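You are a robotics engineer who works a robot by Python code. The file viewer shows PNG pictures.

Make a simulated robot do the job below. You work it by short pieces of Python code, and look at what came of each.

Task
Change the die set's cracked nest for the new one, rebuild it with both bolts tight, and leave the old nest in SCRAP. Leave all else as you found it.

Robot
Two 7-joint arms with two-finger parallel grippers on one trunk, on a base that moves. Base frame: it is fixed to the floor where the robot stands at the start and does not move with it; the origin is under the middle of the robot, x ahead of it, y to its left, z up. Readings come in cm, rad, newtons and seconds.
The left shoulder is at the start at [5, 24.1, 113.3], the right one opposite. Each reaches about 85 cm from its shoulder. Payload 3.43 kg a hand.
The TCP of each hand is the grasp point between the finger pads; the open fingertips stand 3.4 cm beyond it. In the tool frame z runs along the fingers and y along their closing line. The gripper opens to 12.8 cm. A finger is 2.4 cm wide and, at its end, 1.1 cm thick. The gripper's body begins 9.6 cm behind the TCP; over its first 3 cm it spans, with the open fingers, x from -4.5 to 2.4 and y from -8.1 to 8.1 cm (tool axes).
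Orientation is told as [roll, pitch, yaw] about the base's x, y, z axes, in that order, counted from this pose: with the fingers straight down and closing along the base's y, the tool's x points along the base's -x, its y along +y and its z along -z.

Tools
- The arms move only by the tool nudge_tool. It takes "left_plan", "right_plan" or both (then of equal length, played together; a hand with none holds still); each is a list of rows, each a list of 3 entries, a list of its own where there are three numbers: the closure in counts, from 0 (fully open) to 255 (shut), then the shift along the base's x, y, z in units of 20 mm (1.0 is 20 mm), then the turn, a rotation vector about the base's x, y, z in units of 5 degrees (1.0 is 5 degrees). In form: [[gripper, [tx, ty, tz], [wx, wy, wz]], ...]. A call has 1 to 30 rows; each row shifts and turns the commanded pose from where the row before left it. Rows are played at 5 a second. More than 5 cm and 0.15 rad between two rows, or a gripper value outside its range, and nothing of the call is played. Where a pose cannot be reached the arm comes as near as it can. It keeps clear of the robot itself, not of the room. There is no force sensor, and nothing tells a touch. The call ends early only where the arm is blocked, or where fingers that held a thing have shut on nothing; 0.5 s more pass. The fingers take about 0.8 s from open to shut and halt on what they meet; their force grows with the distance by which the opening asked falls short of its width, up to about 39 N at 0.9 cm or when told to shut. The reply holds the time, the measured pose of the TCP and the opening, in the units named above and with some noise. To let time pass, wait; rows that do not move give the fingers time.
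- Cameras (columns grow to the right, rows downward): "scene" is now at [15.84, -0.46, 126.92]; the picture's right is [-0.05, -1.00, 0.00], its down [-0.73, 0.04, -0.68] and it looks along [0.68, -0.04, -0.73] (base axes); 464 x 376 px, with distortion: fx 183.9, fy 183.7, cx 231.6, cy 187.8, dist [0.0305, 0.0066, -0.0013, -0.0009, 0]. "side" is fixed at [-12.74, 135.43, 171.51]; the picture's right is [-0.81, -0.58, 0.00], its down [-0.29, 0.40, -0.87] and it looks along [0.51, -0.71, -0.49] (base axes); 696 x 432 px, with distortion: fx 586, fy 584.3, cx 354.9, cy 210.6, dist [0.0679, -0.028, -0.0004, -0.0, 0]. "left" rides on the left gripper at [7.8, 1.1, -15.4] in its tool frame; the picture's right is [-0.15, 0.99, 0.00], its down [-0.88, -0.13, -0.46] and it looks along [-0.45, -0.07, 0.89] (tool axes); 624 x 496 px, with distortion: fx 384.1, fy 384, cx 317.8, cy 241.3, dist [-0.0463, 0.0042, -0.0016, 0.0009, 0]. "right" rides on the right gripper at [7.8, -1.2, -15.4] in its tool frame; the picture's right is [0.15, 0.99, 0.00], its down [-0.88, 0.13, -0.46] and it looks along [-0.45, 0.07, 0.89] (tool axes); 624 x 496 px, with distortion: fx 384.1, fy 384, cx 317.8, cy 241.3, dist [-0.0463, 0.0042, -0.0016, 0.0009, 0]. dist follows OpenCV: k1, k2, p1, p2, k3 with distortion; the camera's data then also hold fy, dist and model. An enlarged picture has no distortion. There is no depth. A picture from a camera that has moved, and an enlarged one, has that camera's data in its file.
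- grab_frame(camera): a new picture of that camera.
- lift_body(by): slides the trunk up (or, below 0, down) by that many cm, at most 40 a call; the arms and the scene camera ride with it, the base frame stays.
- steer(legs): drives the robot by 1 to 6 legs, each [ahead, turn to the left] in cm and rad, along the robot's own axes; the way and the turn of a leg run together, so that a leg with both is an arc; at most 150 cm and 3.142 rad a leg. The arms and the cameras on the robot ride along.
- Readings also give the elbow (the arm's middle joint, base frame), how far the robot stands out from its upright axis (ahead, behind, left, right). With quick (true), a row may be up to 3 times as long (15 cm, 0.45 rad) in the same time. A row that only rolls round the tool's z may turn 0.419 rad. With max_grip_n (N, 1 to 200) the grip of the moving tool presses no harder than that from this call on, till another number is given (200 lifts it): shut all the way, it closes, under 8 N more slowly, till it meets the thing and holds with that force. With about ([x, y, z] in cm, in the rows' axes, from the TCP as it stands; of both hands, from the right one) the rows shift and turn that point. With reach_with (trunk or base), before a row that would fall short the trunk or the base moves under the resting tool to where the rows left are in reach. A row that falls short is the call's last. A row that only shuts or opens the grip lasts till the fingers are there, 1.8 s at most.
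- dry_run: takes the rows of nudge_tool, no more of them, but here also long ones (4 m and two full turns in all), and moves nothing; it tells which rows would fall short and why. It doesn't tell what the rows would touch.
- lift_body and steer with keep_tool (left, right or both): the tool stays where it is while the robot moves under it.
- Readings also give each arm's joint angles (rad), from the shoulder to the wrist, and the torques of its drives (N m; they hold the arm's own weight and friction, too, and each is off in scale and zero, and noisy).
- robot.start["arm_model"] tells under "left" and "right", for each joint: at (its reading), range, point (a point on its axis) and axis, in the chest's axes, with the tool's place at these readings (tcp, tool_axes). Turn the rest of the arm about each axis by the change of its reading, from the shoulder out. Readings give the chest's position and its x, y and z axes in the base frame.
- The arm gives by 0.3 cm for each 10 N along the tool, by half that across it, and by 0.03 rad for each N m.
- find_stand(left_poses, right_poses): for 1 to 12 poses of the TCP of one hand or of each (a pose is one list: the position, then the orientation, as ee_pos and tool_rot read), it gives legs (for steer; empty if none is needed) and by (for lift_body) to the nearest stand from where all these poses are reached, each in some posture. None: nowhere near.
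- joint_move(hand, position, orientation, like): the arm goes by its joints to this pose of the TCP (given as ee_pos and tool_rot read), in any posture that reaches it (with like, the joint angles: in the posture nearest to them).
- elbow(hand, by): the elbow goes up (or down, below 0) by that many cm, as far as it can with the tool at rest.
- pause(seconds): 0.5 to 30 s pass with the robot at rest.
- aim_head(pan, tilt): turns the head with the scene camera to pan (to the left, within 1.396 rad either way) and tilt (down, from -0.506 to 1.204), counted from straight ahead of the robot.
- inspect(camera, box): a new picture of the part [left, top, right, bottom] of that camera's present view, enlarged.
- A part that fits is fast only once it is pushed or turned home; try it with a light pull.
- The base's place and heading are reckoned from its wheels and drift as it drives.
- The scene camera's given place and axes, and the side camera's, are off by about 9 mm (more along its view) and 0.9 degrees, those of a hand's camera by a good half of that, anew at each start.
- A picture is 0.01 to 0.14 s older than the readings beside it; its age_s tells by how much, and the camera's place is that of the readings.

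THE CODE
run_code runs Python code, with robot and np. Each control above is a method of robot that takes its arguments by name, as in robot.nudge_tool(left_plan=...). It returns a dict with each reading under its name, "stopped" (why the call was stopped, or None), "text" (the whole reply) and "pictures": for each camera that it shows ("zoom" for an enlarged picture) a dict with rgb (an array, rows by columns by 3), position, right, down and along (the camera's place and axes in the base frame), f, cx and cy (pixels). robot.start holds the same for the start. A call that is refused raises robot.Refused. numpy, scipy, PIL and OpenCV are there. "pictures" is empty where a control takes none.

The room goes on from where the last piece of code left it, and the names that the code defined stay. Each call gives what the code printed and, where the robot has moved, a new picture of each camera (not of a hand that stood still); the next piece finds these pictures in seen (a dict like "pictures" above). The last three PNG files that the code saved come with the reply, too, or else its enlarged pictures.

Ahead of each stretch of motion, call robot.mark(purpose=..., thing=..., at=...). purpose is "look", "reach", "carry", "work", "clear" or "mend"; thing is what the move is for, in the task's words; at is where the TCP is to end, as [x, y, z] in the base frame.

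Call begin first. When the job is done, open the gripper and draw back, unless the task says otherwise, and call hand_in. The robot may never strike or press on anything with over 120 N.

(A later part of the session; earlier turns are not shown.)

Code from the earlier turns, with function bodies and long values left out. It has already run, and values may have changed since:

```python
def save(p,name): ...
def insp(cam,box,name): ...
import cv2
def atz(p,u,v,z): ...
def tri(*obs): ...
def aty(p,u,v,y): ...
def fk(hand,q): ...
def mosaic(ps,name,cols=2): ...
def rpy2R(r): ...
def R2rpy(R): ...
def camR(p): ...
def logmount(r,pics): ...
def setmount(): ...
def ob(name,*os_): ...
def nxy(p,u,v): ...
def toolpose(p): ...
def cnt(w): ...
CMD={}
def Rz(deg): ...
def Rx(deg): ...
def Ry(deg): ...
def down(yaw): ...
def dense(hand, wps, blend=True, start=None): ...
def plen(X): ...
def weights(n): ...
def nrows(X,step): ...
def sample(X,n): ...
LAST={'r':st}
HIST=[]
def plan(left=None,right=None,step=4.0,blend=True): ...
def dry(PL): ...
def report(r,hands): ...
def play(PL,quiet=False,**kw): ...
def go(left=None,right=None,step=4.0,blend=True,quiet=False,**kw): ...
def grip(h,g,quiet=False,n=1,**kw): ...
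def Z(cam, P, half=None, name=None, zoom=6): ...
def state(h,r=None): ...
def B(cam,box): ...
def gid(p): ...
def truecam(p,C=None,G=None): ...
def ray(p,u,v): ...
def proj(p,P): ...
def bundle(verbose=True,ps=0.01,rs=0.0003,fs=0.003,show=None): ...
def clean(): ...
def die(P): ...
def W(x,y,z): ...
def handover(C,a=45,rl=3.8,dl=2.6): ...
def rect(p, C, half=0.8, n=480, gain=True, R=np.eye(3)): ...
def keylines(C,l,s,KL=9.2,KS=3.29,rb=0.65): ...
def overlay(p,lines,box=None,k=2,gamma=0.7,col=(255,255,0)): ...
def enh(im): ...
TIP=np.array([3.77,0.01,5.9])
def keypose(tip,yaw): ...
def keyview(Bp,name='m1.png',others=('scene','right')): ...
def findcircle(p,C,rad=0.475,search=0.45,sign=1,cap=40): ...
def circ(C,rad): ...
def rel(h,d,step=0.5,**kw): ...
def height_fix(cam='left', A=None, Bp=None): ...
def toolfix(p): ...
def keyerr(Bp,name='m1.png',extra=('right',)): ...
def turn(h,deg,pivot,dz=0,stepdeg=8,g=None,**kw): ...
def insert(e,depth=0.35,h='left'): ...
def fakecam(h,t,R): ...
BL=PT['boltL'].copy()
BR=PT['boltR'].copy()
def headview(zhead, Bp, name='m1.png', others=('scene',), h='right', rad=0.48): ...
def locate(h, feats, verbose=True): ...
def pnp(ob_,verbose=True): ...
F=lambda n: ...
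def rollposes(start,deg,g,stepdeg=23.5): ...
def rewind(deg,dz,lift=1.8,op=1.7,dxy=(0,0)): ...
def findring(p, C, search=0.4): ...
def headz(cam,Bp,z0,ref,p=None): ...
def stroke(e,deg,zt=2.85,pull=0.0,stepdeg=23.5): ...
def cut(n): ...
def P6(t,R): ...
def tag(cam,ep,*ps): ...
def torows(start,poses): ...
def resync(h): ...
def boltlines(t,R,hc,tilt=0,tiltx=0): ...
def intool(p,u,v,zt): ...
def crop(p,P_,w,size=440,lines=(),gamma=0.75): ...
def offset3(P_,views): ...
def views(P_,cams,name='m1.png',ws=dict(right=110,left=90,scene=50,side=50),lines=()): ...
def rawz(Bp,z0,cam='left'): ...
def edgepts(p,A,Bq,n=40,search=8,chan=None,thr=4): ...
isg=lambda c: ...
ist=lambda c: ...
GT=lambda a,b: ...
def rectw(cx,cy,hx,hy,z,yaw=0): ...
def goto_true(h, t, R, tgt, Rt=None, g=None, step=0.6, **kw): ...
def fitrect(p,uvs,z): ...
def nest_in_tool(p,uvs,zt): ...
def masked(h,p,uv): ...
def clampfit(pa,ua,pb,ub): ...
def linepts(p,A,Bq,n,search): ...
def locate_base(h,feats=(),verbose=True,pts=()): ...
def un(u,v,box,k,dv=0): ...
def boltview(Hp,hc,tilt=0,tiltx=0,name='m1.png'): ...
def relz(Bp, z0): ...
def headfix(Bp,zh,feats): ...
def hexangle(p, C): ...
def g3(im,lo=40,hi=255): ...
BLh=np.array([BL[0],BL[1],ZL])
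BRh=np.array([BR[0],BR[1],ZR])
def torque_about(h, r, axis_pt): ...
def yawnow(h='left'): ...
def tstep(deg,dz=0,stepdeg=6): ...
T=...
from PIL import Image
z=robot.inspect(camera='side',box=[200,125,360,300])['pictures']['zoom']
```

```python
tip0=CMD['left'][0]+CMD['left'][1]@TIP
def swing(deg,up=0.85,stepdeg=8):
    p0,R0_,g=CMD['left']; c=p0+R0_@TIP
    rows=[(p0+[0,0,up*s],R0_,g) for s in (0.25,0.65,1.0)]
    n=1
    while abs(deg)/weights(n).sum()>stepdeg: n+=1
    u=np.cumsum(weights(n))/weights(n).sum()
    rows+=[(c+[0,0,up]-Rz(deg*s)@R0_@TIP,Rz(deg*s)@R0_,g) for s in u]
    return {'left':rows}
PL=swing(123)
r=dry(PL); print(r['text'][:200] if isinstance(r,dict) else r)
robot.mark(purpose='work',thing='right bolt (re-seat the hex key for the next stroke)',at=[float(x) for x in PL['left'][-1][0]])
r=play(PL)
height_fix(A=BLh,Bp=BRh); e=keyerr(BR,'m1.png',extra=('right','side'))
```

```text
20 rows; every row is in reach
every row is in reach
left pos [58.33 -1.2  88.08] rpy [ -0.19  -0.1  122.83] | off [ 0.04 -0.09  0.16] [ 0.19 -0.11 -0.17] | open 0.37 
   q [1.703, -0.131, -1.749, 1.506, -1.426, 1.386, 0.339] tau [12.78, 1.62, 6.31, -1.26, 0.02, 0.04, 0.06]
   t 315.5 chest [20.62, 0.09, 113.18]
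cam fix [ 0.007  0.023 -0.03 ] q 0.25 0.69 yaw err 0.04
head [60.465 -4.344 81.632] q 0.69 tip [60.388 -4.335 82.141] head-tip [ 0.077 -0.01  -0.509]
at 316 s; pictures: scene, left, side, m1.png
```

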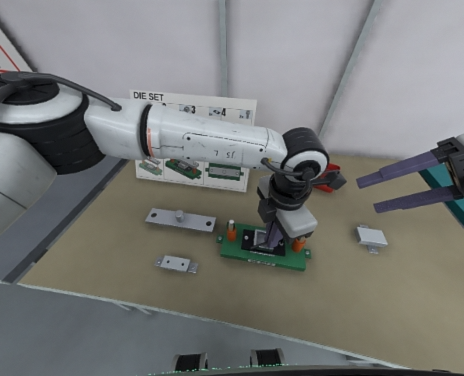

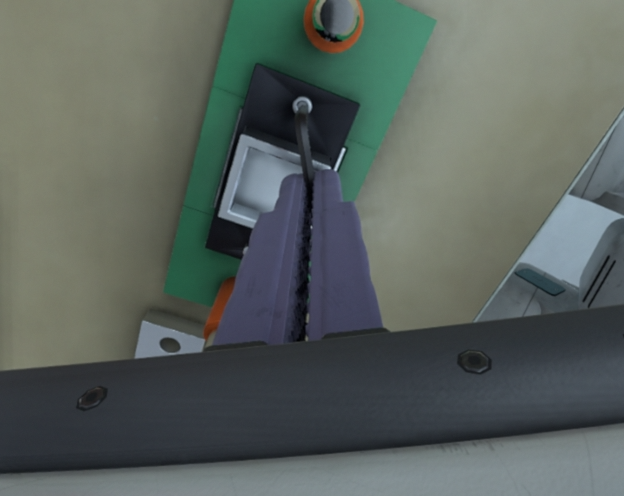

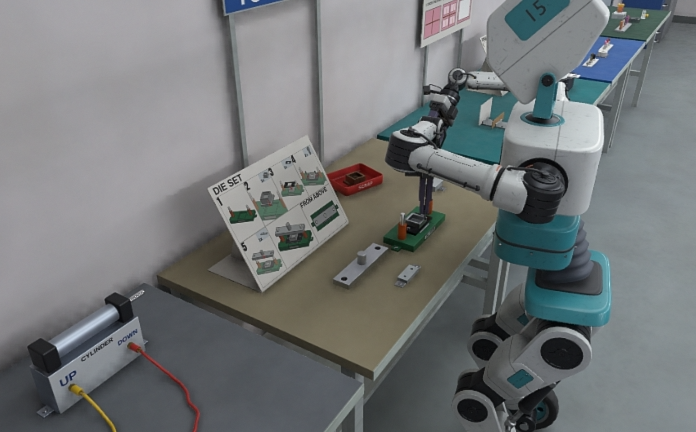

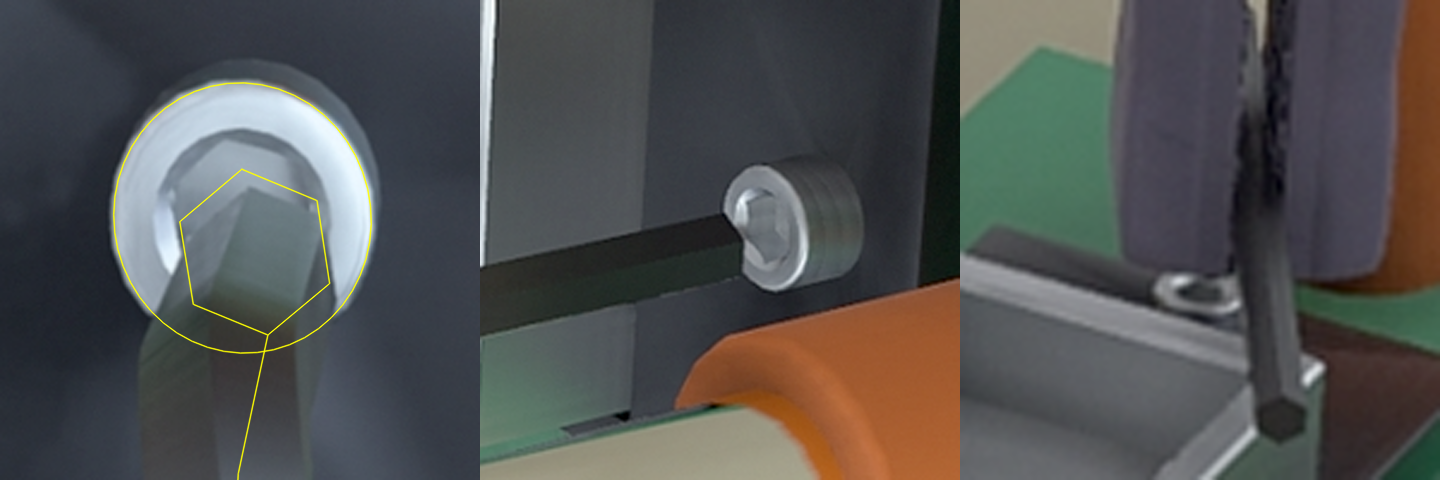

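```python
robot.mark(purpose='work',thing='right bolt (tighten with the hex key)',at=[float(x) for x in keypose(BR-[0,0,0.35],90)[0]])
r=insert(np.array([0.07,-0.03,e[2]]),0.37); print(torque_about('left',r,None).round(2))
height_fix(A=BLh,Bp=BRh); e2=keyerr(BR,'m1.png',extra=('right','side'))
```

```text
left pos [58.38 -1.22 87.36] rpy [ -0.21   0.14 122.93] | off [ 0.02 -0.08  0.33] [-0.01 -0.25 -0.07] | open 0.37 
   q [1.689, -0.134, -1.761, 1.499, -1.44, 1.375, 0.337] tau [10.63, 1.07, 4.97, -0.57, -0.25, -0.45, 0.06]
   t 316.5 chest [20.59, 0.11, 113.19]
[ 0.83 -1.56  0.03]
cam fix [ 0.077 -0.129  0.719] q 0.10 0.70 yaw err -0.02
head [60.472 -4.355 81.632] q 0.54 tip [60.525 -4.521 82.194] head-tip [-0.053  0.166 -0.561]
at 317 s; pictures: scene, left, side, m1.png
```

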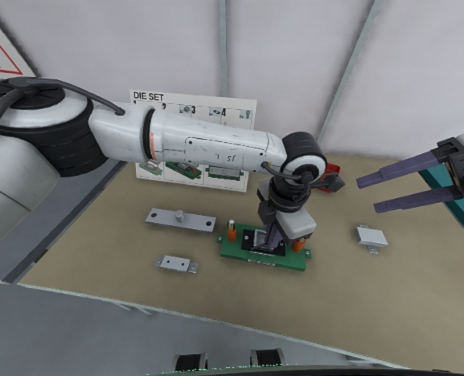

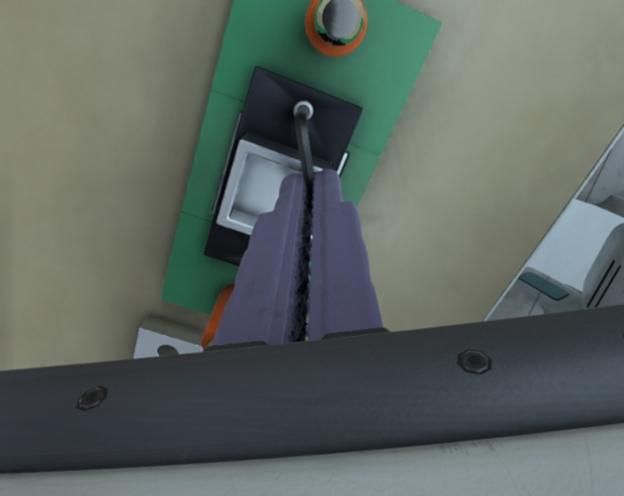

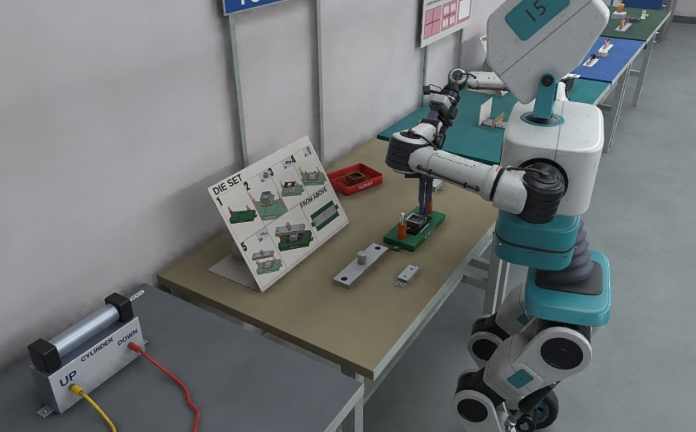

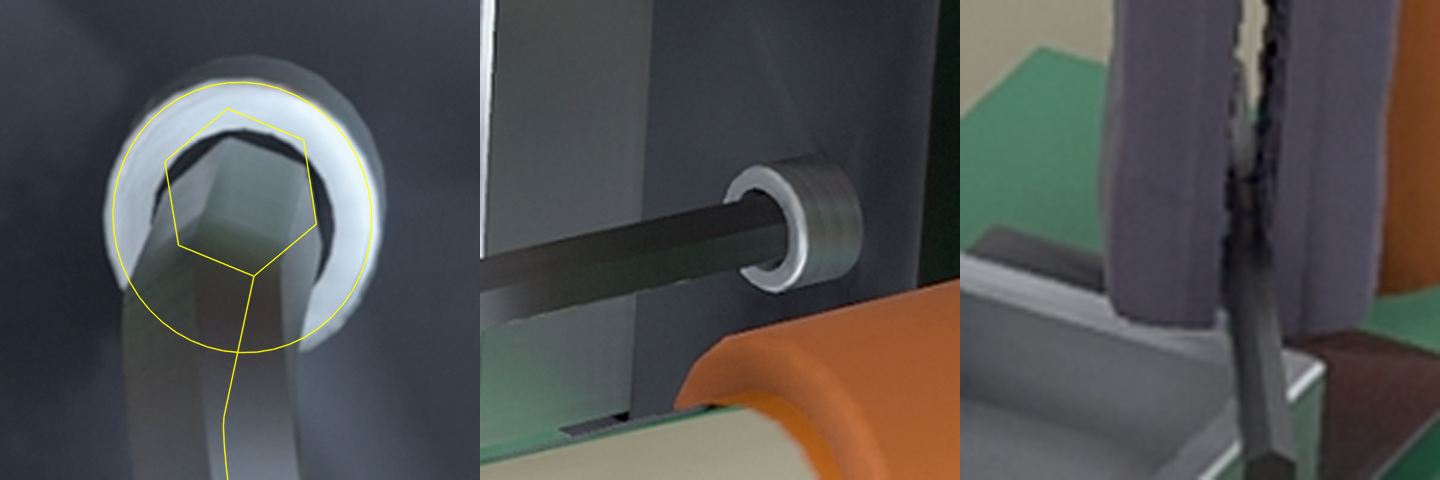

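```python
T=tstep(-8,dz=0.06)
for k in range(8):
    if T<-0.15: break
    T=tstep(-8)
ps=views(BRh+[0,0,0.4],['left','right','side'],'m1.png')
```

```text
yaw 115.0  F 1.3 -1.0  T -0.07 lag [-0.31 -0.21  0.25] open 0.38 tau [11.41, 1.23, 5.42, -1.42, -0.38, -0.29, -0.01] q2 q7 -0.126 0.183
yaw 107.0  F 1.4 -0.2  T -0.09 lag [-0.41  0.06  0.27] open 0.38 tau [12.39, 0.6, 5.42, -1.07, -0.4, -0.06, -0.02] q2 q7 -0.126 0.026
yaw 99.0  F 0.9 0.3  T -0.08 lag [-0.37 -0.06 -0.09] open 0.38 tau [12.2, 1.49, 5.73, -1.28, -0.27, 0.09, -0.03] q2 q7 -0.126 -0.134
yaw 91.0  F 1.2 0.2  T -0.09 lag [-0.22  0.07  0.18] open 0.38 tau [12.1, 0.86, 5.64, -1.33, -0.37, 0.06, -0.03] q2 q7 -0.131 -0.29
yaw 83.0  F 1.3 1.9  T -0.15 lag [-0.28 -0.08  0.15] open 0.38 tau [12.83, 1.04, 4.71, -1.21, -0.42, 0.55, -0.12] q2 q7 -0.134 -0.443
at 321 s; pictures: scene, left, side, m1.png
```

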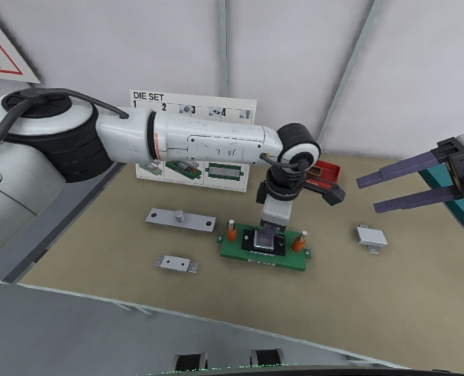

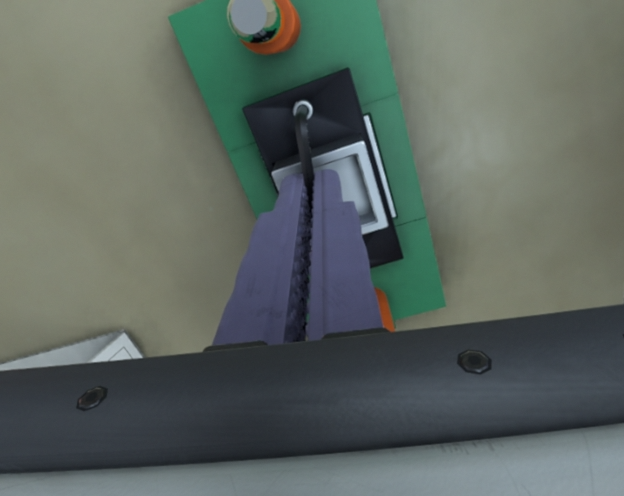

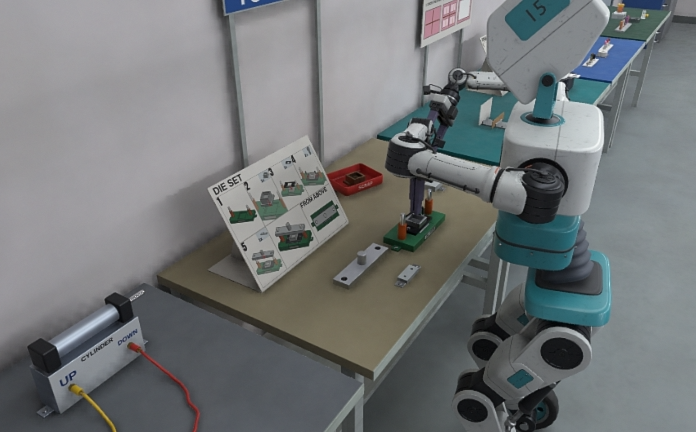

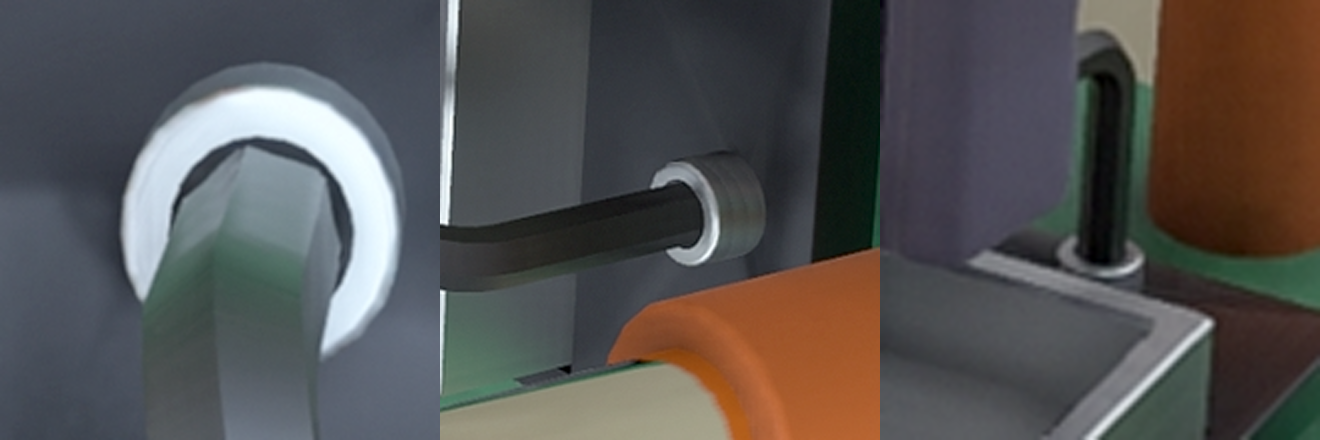

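```python
for k in range(8):
    T=tstep(-6)
    if T<-0.35 or LAST['r']['left_opening']>0.45: break
ps=views(BRh+[0,0,0.4],['left','right','side'],'m1.png')
```

```text
yaw 77.0  F 2.7 0.9  T -0.20 lag [-0.35  0.04  0.26] open 0.38 tau [12.81, 1.3, 5.11, -1.64, -0.81, 0.22, -0.11] q2 q7 -0.141 -0.56
yaw 71.0  F 4.5 0.3  T -0.28 lag [-0.31  0.14  0.54] open 0.38 tau [13.8, 1.91, 5.19, -1.75, -1.33, -0.02, -0.13] q2 q7 -0.152 -0.677
yaw 65.0  F 4.0 0.4  T -0.34 lag [-0.18  0.17  0.26] open 0.38 tau [13.79, 1.95, 4.94, -1.3, -1.2, 0.0, -0.22] q2 q7 -0.162 -0.799
yaw 59.0  F 3.4 -0.1  T -0.40 lag [0.07 0.28 0.46] open 0.38 tau [14.58, 0.85, 5.34, -1.08, -1.03, -0.14, -0.29] q2 q7 -0.173 -0.909
at 323 s; pictures: scene, left, side, m1.png
```

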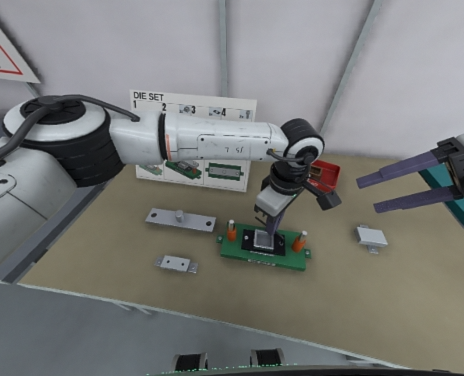

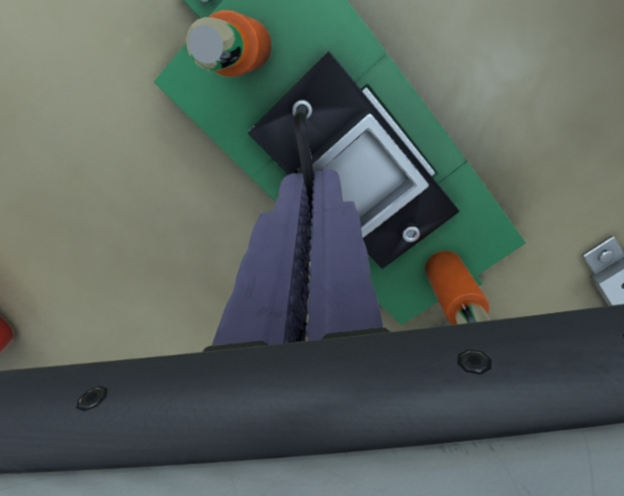

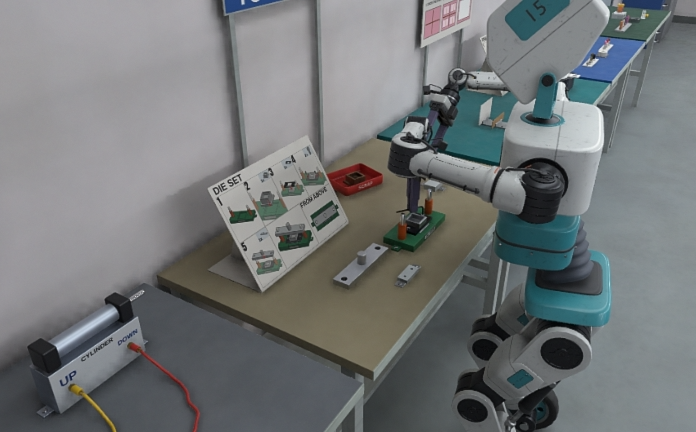

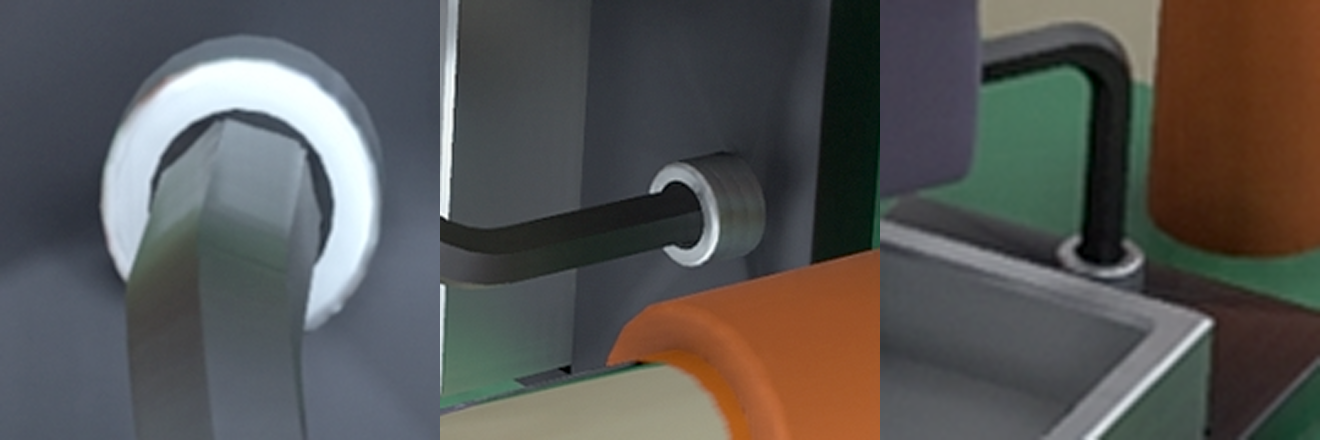

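```python
Tp=T
for k in range(5):
    T=tstep(-6)
    if T<-0.95 or LAST['r']['left_opening']>0.43 or T-Tp<-0.16: break
    Tp=T
ps=views(BRh+[0,0,0.4],['left','right','side'],'m1.png')
```

```text
yaw 53.0  F 3.5 0.1  T -0.41 lag [0.09 0.23 0.71] open 0.38 tau [14.25, 1.82, 5.8, -1.14, -1.07, -0.08, -0.32] q2 q7 -0.185 -1.019
yaw 47.0  F 4.3 -1.8  T -0.55 lag [0.08 0.32 0.97] open 0.38 tau [13.27, 0.87, 5.28, -1.29, -1.24, -0.69, -0.39] q2 q7 -0.197 -1.134
yaw 41.0  F 4.7 -1.1  T -0.60 lag [-0.09  0.21  0.87] open 0.38 tau [13.2, 0.6, 5.39, -1.41, -1.38, -0.5, -0.47] q2 q7 -0.209 -1.248
yaw 35.0  F 3.2 -0.7  T -0.64 lag [0.07 0.37 1.19] open 0.38 tau [14.09, 0.66, 5.63, -0.94, -0.98, -0.34, -0.56] q2 q7 -0.223 -1.358
yaw 29.0  F 3.6 -1.6  T -0.71 lag [0.06 0.09 1.44] open 0.38 tau [13.43, 0.68, 6.04, -0.89, -1.06, -0.62, -0.6] q2 q7 -0.234 -1.459
at 326 s; pictures: scene, left, side, m1.png
```

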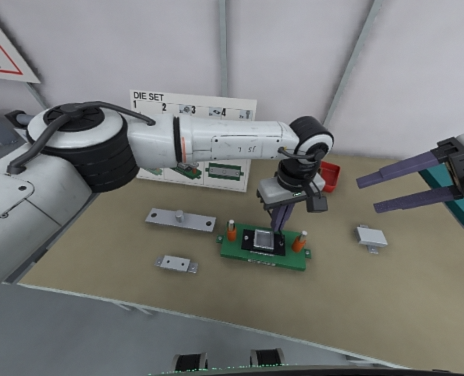

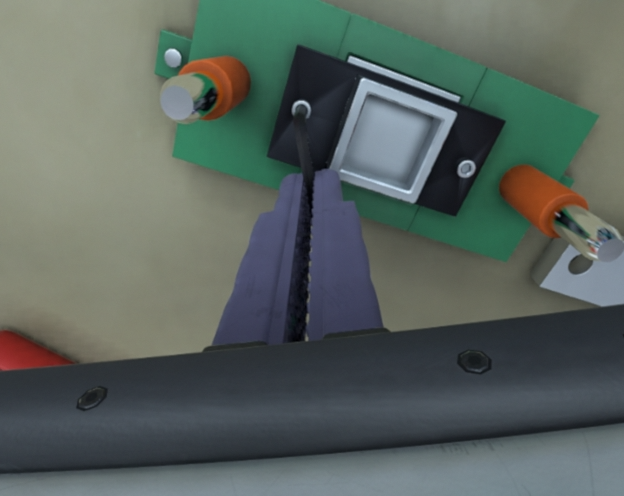

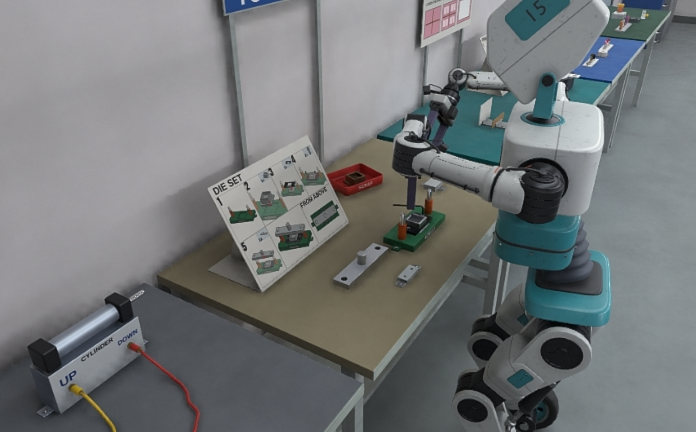

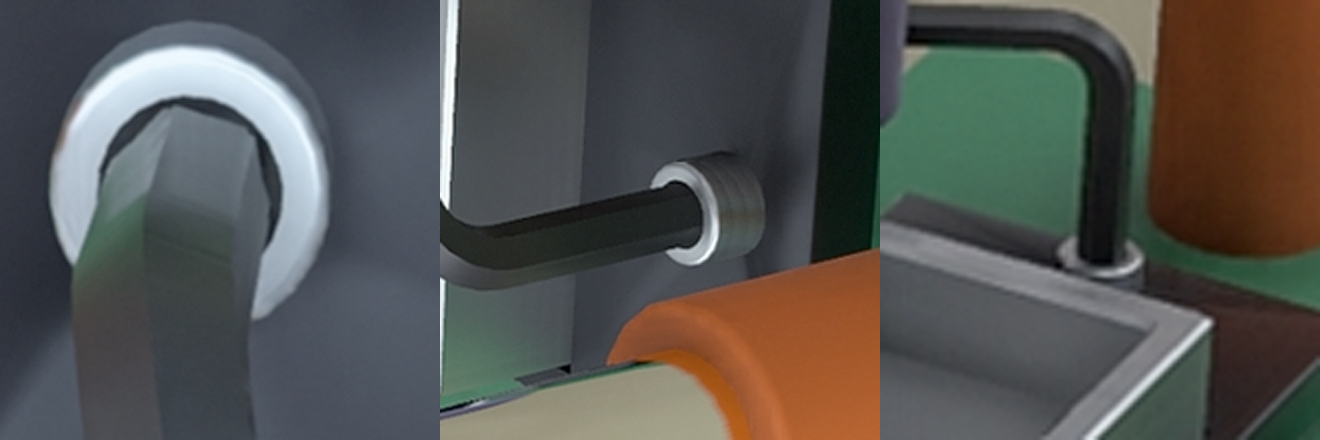

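```python
Tp=T
for k in range(5):
    T=tstep(-6)
    if T<-1.2 or LAST['r']['left_opening']>0.43 or T-Tp<-0.2: break
    Tp=T
ps=views(BRh+[0,0,0.4],['left','right','side'],'m1.png')
```

```text
yaw 23.0  F 3.5 -0.6  T -0.75 lag [-0.14  0.02  1.27] open 0.38 tau [14.27, 1.17, 5.89, -0.95, -1.07, -0.32, -0.69] q2 q7 -0.246 -1.573
yaw 17.0  F 3.6 -2.0  T -0.72 lag [0.27 0.41 1.37] open 0.38 tau [14.0, 0.23, 5.96, -0.61, -1.03, -0.74, -0.63] q2 q7 -0.269 -1.688
yaw 11.0  F 3.7 -2.6  T -0.90 lag [0.36 0.5  1.66] open 0.42 tau [13.6, 0.11, 5.32, -0.87, -1.03, -0.95, -0.79] q2 q7 -0.283 -1.796
yaw 5.0  F 4.1 -3.7  T -0.98 lag [0.14 0.22 1.74] open 0.43 tau [13.25, -0.16, 5.75, -0.85, -1.09, -1.27, -0.85] q2 q7 -0.291 -1.901
yaw -1.0  F 3.4 -3.2  T -1.06 lag [0.29 0.29 2.24] open 0.43 tau [12.73, -0.16, 5.72, -0.33, -0.92, -1.09, -0.96] q2 q7 -0.305 -1.998
at 329 s; pictures: scene, left, side, m1.png
```

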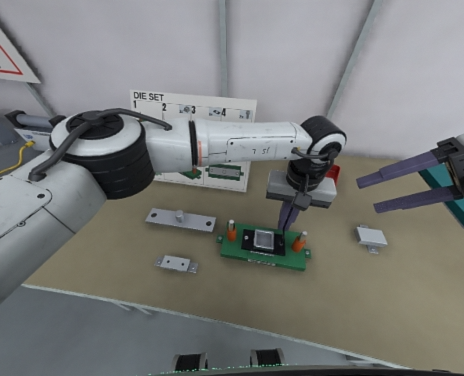

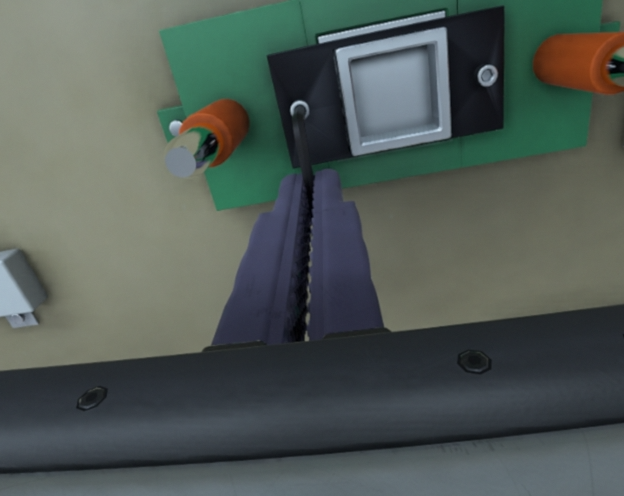

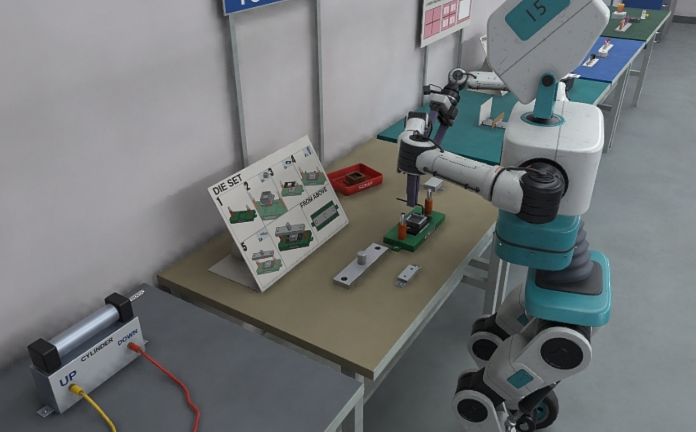

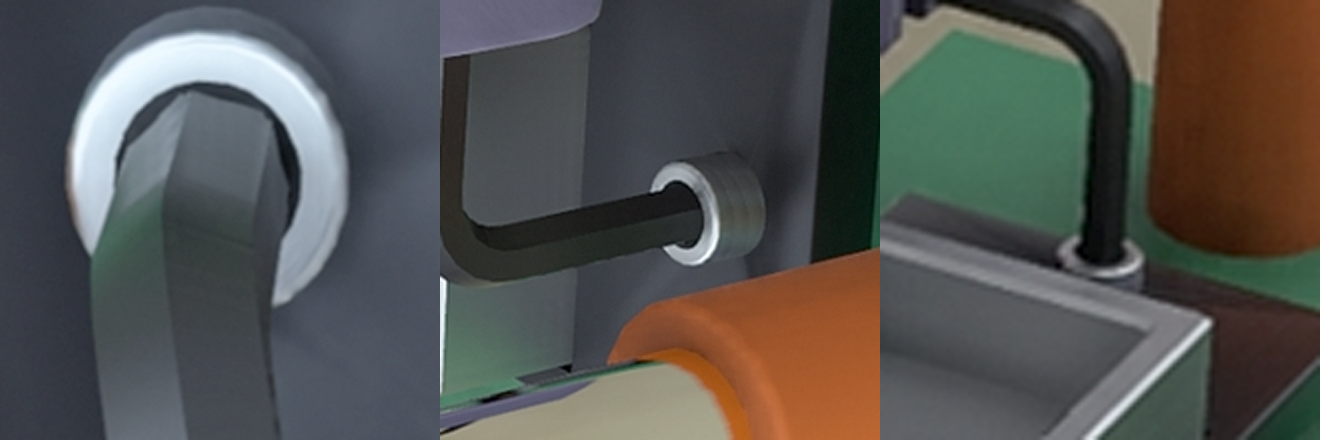

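```python
zb=Z('right',BR+[0,0,0.2])
T=tstep(3.5)
za=Z('right',BR+[0,0,0.2]); zl=Z('left',BR)
mosaic([crop(zb,BR,60),crop(za,BR,60),crop(zl,BR,100)],'m1.png',3)
```

```text
yaw 2.5  F 2.5 -0.4  T -0.24 lag [-0.11  0.18  0.43] open 0.37 tau [13.65, 1.1, 5.69, -0.73, -0.72, -0.23, -0.23] q2 q7 -0.295 -1.963
at 329 s; pictures: scene, side, m1.png
```

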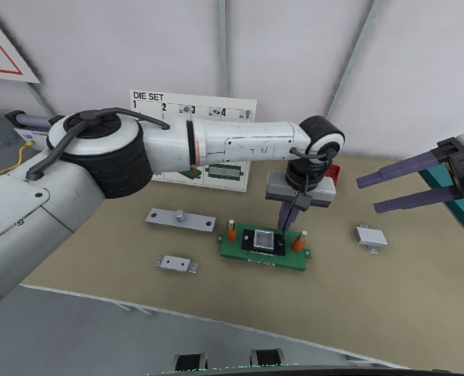

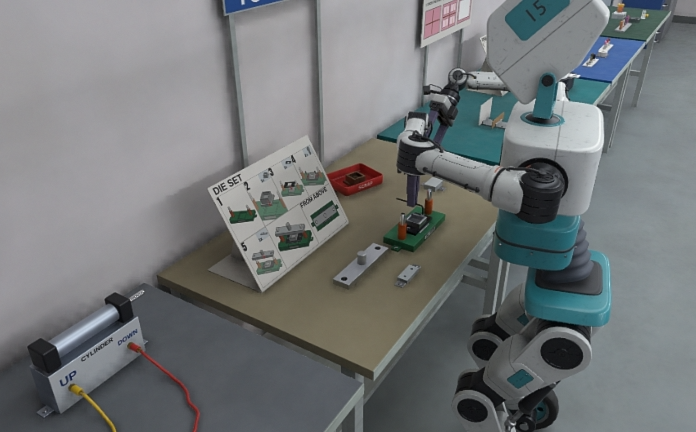

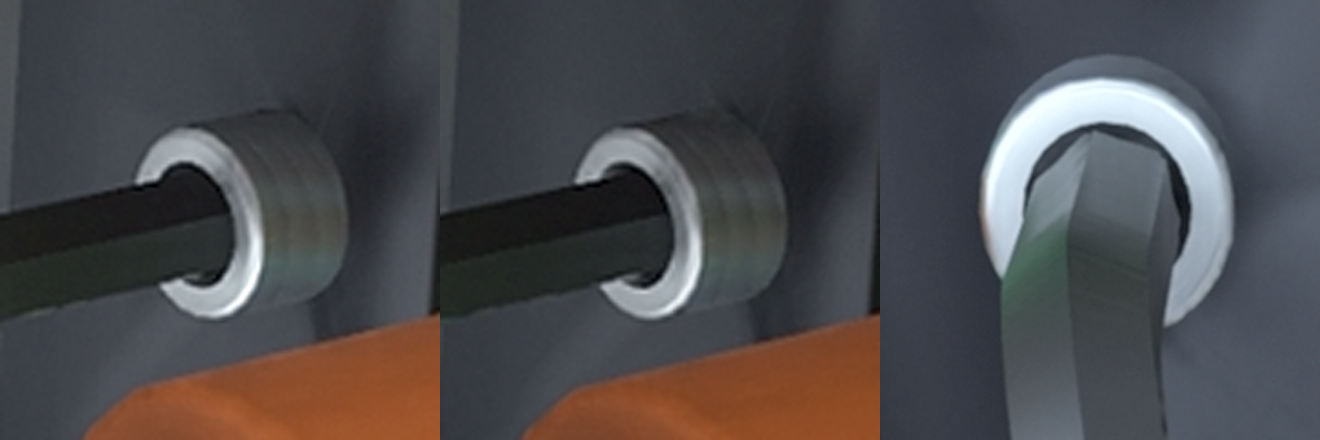

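```python
height_fix(A=BLh,Bp=BR-[0,0,0.03])
p=Z('left',BLh); c,q=findcircle(p,BLh); print(c,q)
im=rect(p,c,0.6)
def drawhex(im,ang,half=0.6,r=0.289,col=(255,255,0)):
    n=im.shape[0]; a=np.radians(ang+np.arange(7)*60); x=r*np.cos(a);y=r*np.sin(a)
    uv=np.stack([(half-y)/(2*half)*(n-1),(half-x)/(2*half)*(n-1)],-1); im=im.copy()
    cv2.polylines(im,[np.round(uv*16).astype(np.int32)],False,col,1,cv2.LINE_AA,4); return im
mosaic([im,drawhex(im,23)],'m1.png',2)
tipc=CMD['left'][0]+CMD['left'][1]@TIP; print(tipc)
off=tipc-BR; off[2]=0
WP=[keypose(tipc+[0,0,0.6],3.5),keypose(tipc+[0,0,2.9],4),keypose(BL+off+[0,0,2.5],22),keypose(BL+off+[0,0,0.35],23)]
PL=plan(left=WP,step=2.2); dry(PL)
print(np.array([a[0]+a[1]@TIP for a in PL['left']]).round(2))
PL2={'left':PL['left'][::3]+[(*keypose(BL+off-[0,0,0.35],y),255) for y in np.arange(23,-66,-4)]}
dry(PL2);
```

```text
cam fix [ 0.035 -0.019  0.061] q 0.89 0.68 yaw err -0.16
[59.9056  5.0255 81.64  ] 0.8880499326484852
[60.4074 -4.307  81.1937]
8 rows; every row is in reach
[[60.41 -4.3  82.28]
 [60.35 -3.58 83.83]
 [60.22 -1.7  84.1 ]
 [60.1   0.23 84.11]
 [59.99  2.16 84.12]
 [59.9   4.08 83.99]
 [59.86  4.99 82.84]
 [59.86  5.06 81.98]]
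26 rows; every row is in reach
at 329 s; pictures: scene, side, m1.png
```

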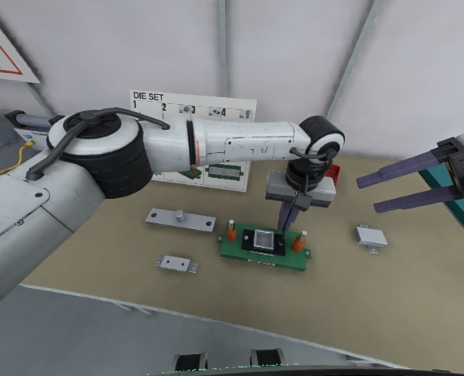

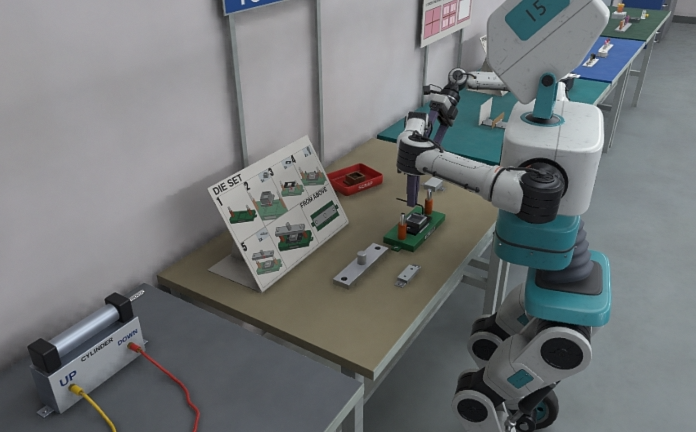

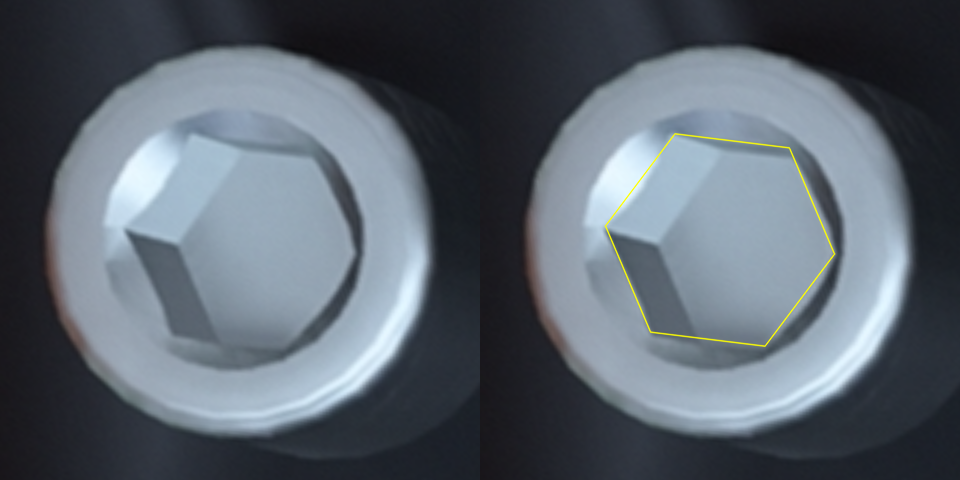

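```python
rows=[(*keypose(tipc+[0,0,0.05],3.7),255),(*keypose(tipc+[0,0,0.45],4),255)]
rows+=PL['left'][:-1]+[(*keypose(BL+off+[0,0,0.6],23),255),(*keypose(BL+off+[0,0,0.35],23),255)]
robot.mark(purpose='carry',thing='hex key to the left bolt',at=[float(x) for x in rows[-1][0]])
r=play({'left':rows})
BRh=BR-[0,0,0.03]
height_fix(A=BLh,Bp=BRh); e=keyerr(BLh,'m1.png',extra=('right','side'))
p=Z('left',BRh); c,q=findcircle(p,BRh); im=rect(p,c,0.6); mosaic([im,drawhex(im,5)],'m2.png',2)
```

```text
left pos [63.42  6.49 87.99] rpy [-0.14 -0.11 22.8 ] | off [ 0.09 -0.04  0.11] [-0.08 -0.16 -0.2 ] | open 0.01 
   q [1.637, 0.045, -1.702, 1.457, -1.492, 1.45, -1.618] tau [14.15, 1.09, 6.25, -0.25, -0.05, 0.05, 0.07]
   t 331.7 chest [20.57, 0.09, 113.21]
cam fix [ 0.008 -0.039 -0.002] q 0.92 0.72 yaw err -0.01
head [59.915  5.025 81.64 ] q 0.93 tip [59.969  4.987 82.079] head-tip [-0.054  0.038 -0.439]
at 332 s; pictures: scene, left, side, m1.png, m2.png
```

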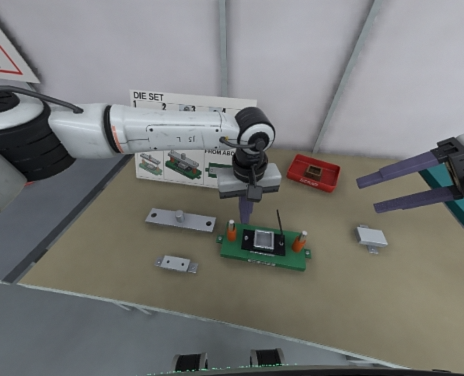

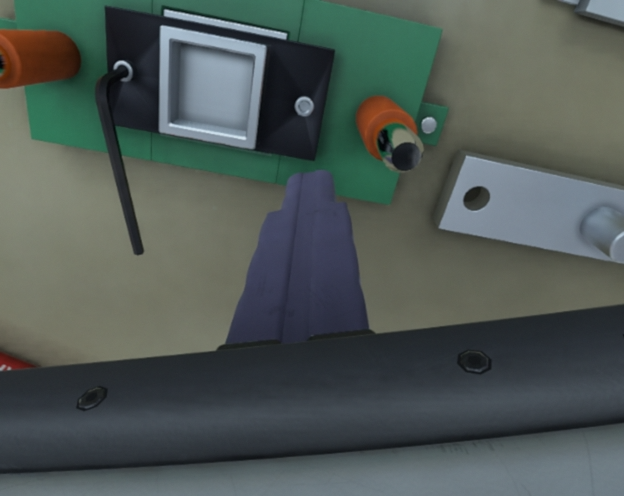

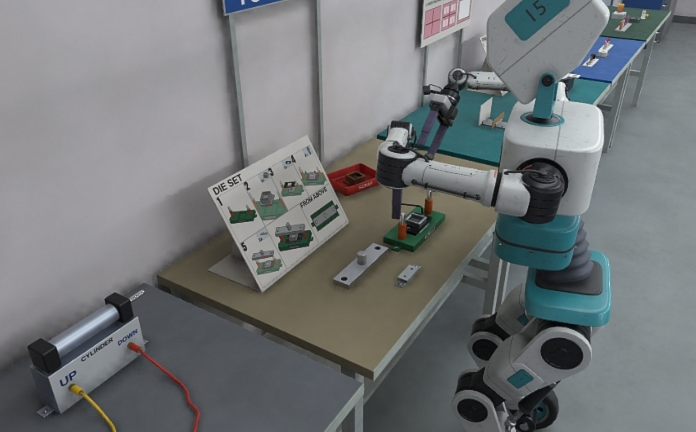

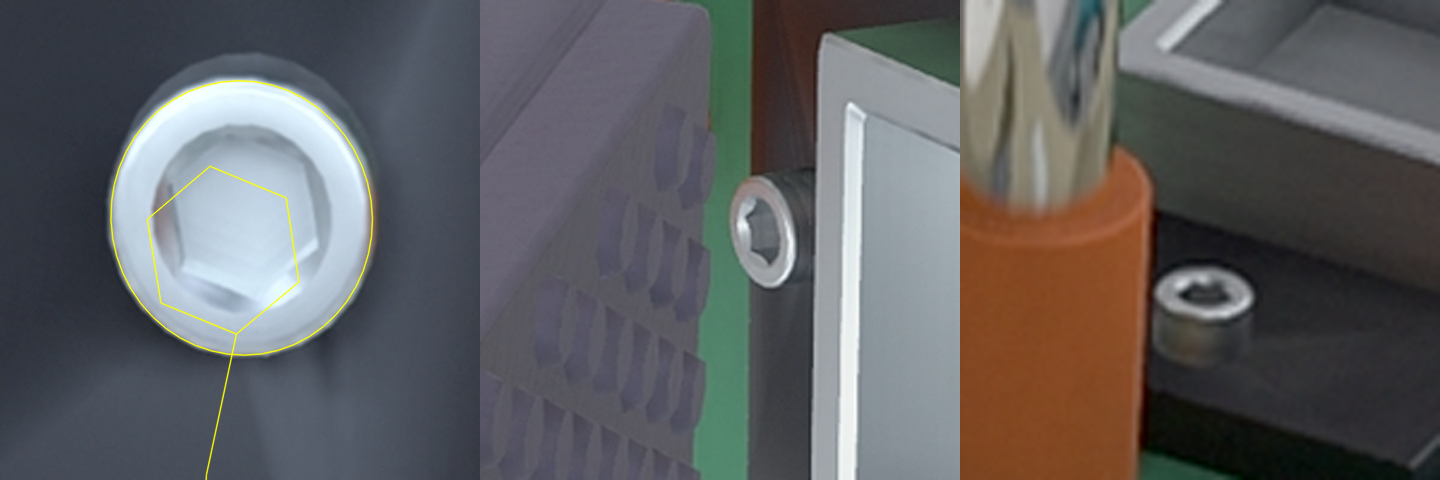

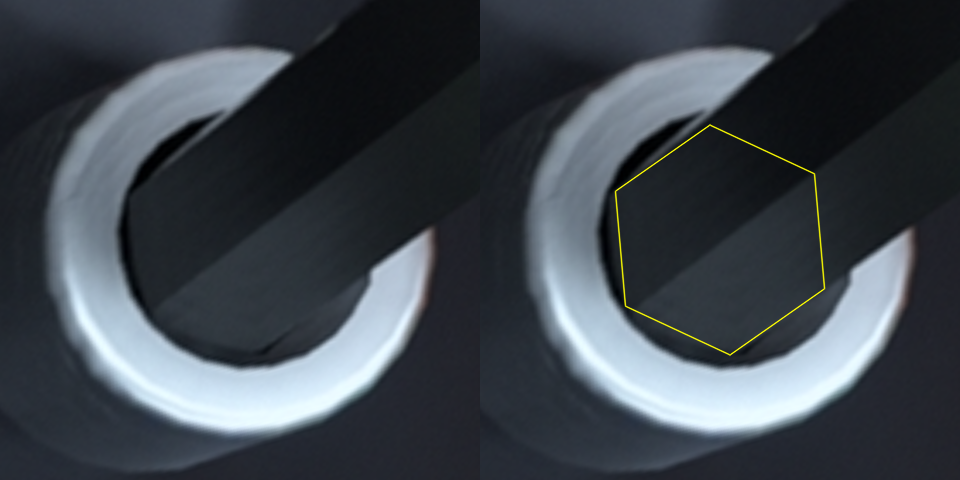

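```python
Ck=BR+[0,0,2.95]; l_=Rz(5)@np.array([1.,0,0]); s_=np.array([0,0,-1.])
ims=[];PS={}
for cam,zm in (('left',2.2),('right',3),('side',6),('scene',6)):
    p=Z(cam,Ck+l_*3.5-[0,0,0.8],zoom=zm); PS[cam]=p
    ims.append(overlay(p,keylines(Ck,l_,s_),None,1.3,0.7))
mosaic(ims,'m1.png',2)
print(LAST['r']['text'])
```

```text
t: 331.7
left_ee_pos: [63.37, 6.68, 87.81]
left_tool_rot: [0.001, -0.002, 0.402]
left_opening: 0.01
left_joint angles: [1.637, 0.045, -1.702, 1.457, -1.492, 1.45, -1.618]
left_joint torques: [14.15, 1.09, 6.25, -0.25, -0.05, 0.05, 0.07]
left_elbow: [48.47, 32.53, 114.6]
right_ee_pos: [69.98, -22.86, 96.94]
right_tool_rot: [-0.782, 0.006, -3.137]
right_opening: 8.8
right_joint angles: [0.887, 1.588, -0.881, 1.765, -0.834, 1.253, 0.337]
right_joint torques: [7.26, 7.59, 5.36, 0.15, 0.9, -0.36, 0.01]
right_elbow: [42.09, -51.08, 113.58]
left joints allow a turn about the tool's z of: [1.396, -4.712]
trunk travel left (down, up): [-30.4, 9.7]
robot x, y, heading: [20.52, 0.04, 0.281]
stands out: [47.7, 28.0, 29.7, 60.6]
chest position: [20.57, 0.09, 113.21]
chest axes: [[0.9606, 0.278, -0.0001], [-0.278, 0.9606, 0.0], [0.0001, 0.0, 1.0]]
head pan, tilt: [-0.052, 0.819]
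at 332 s; pictures: m1.png
```

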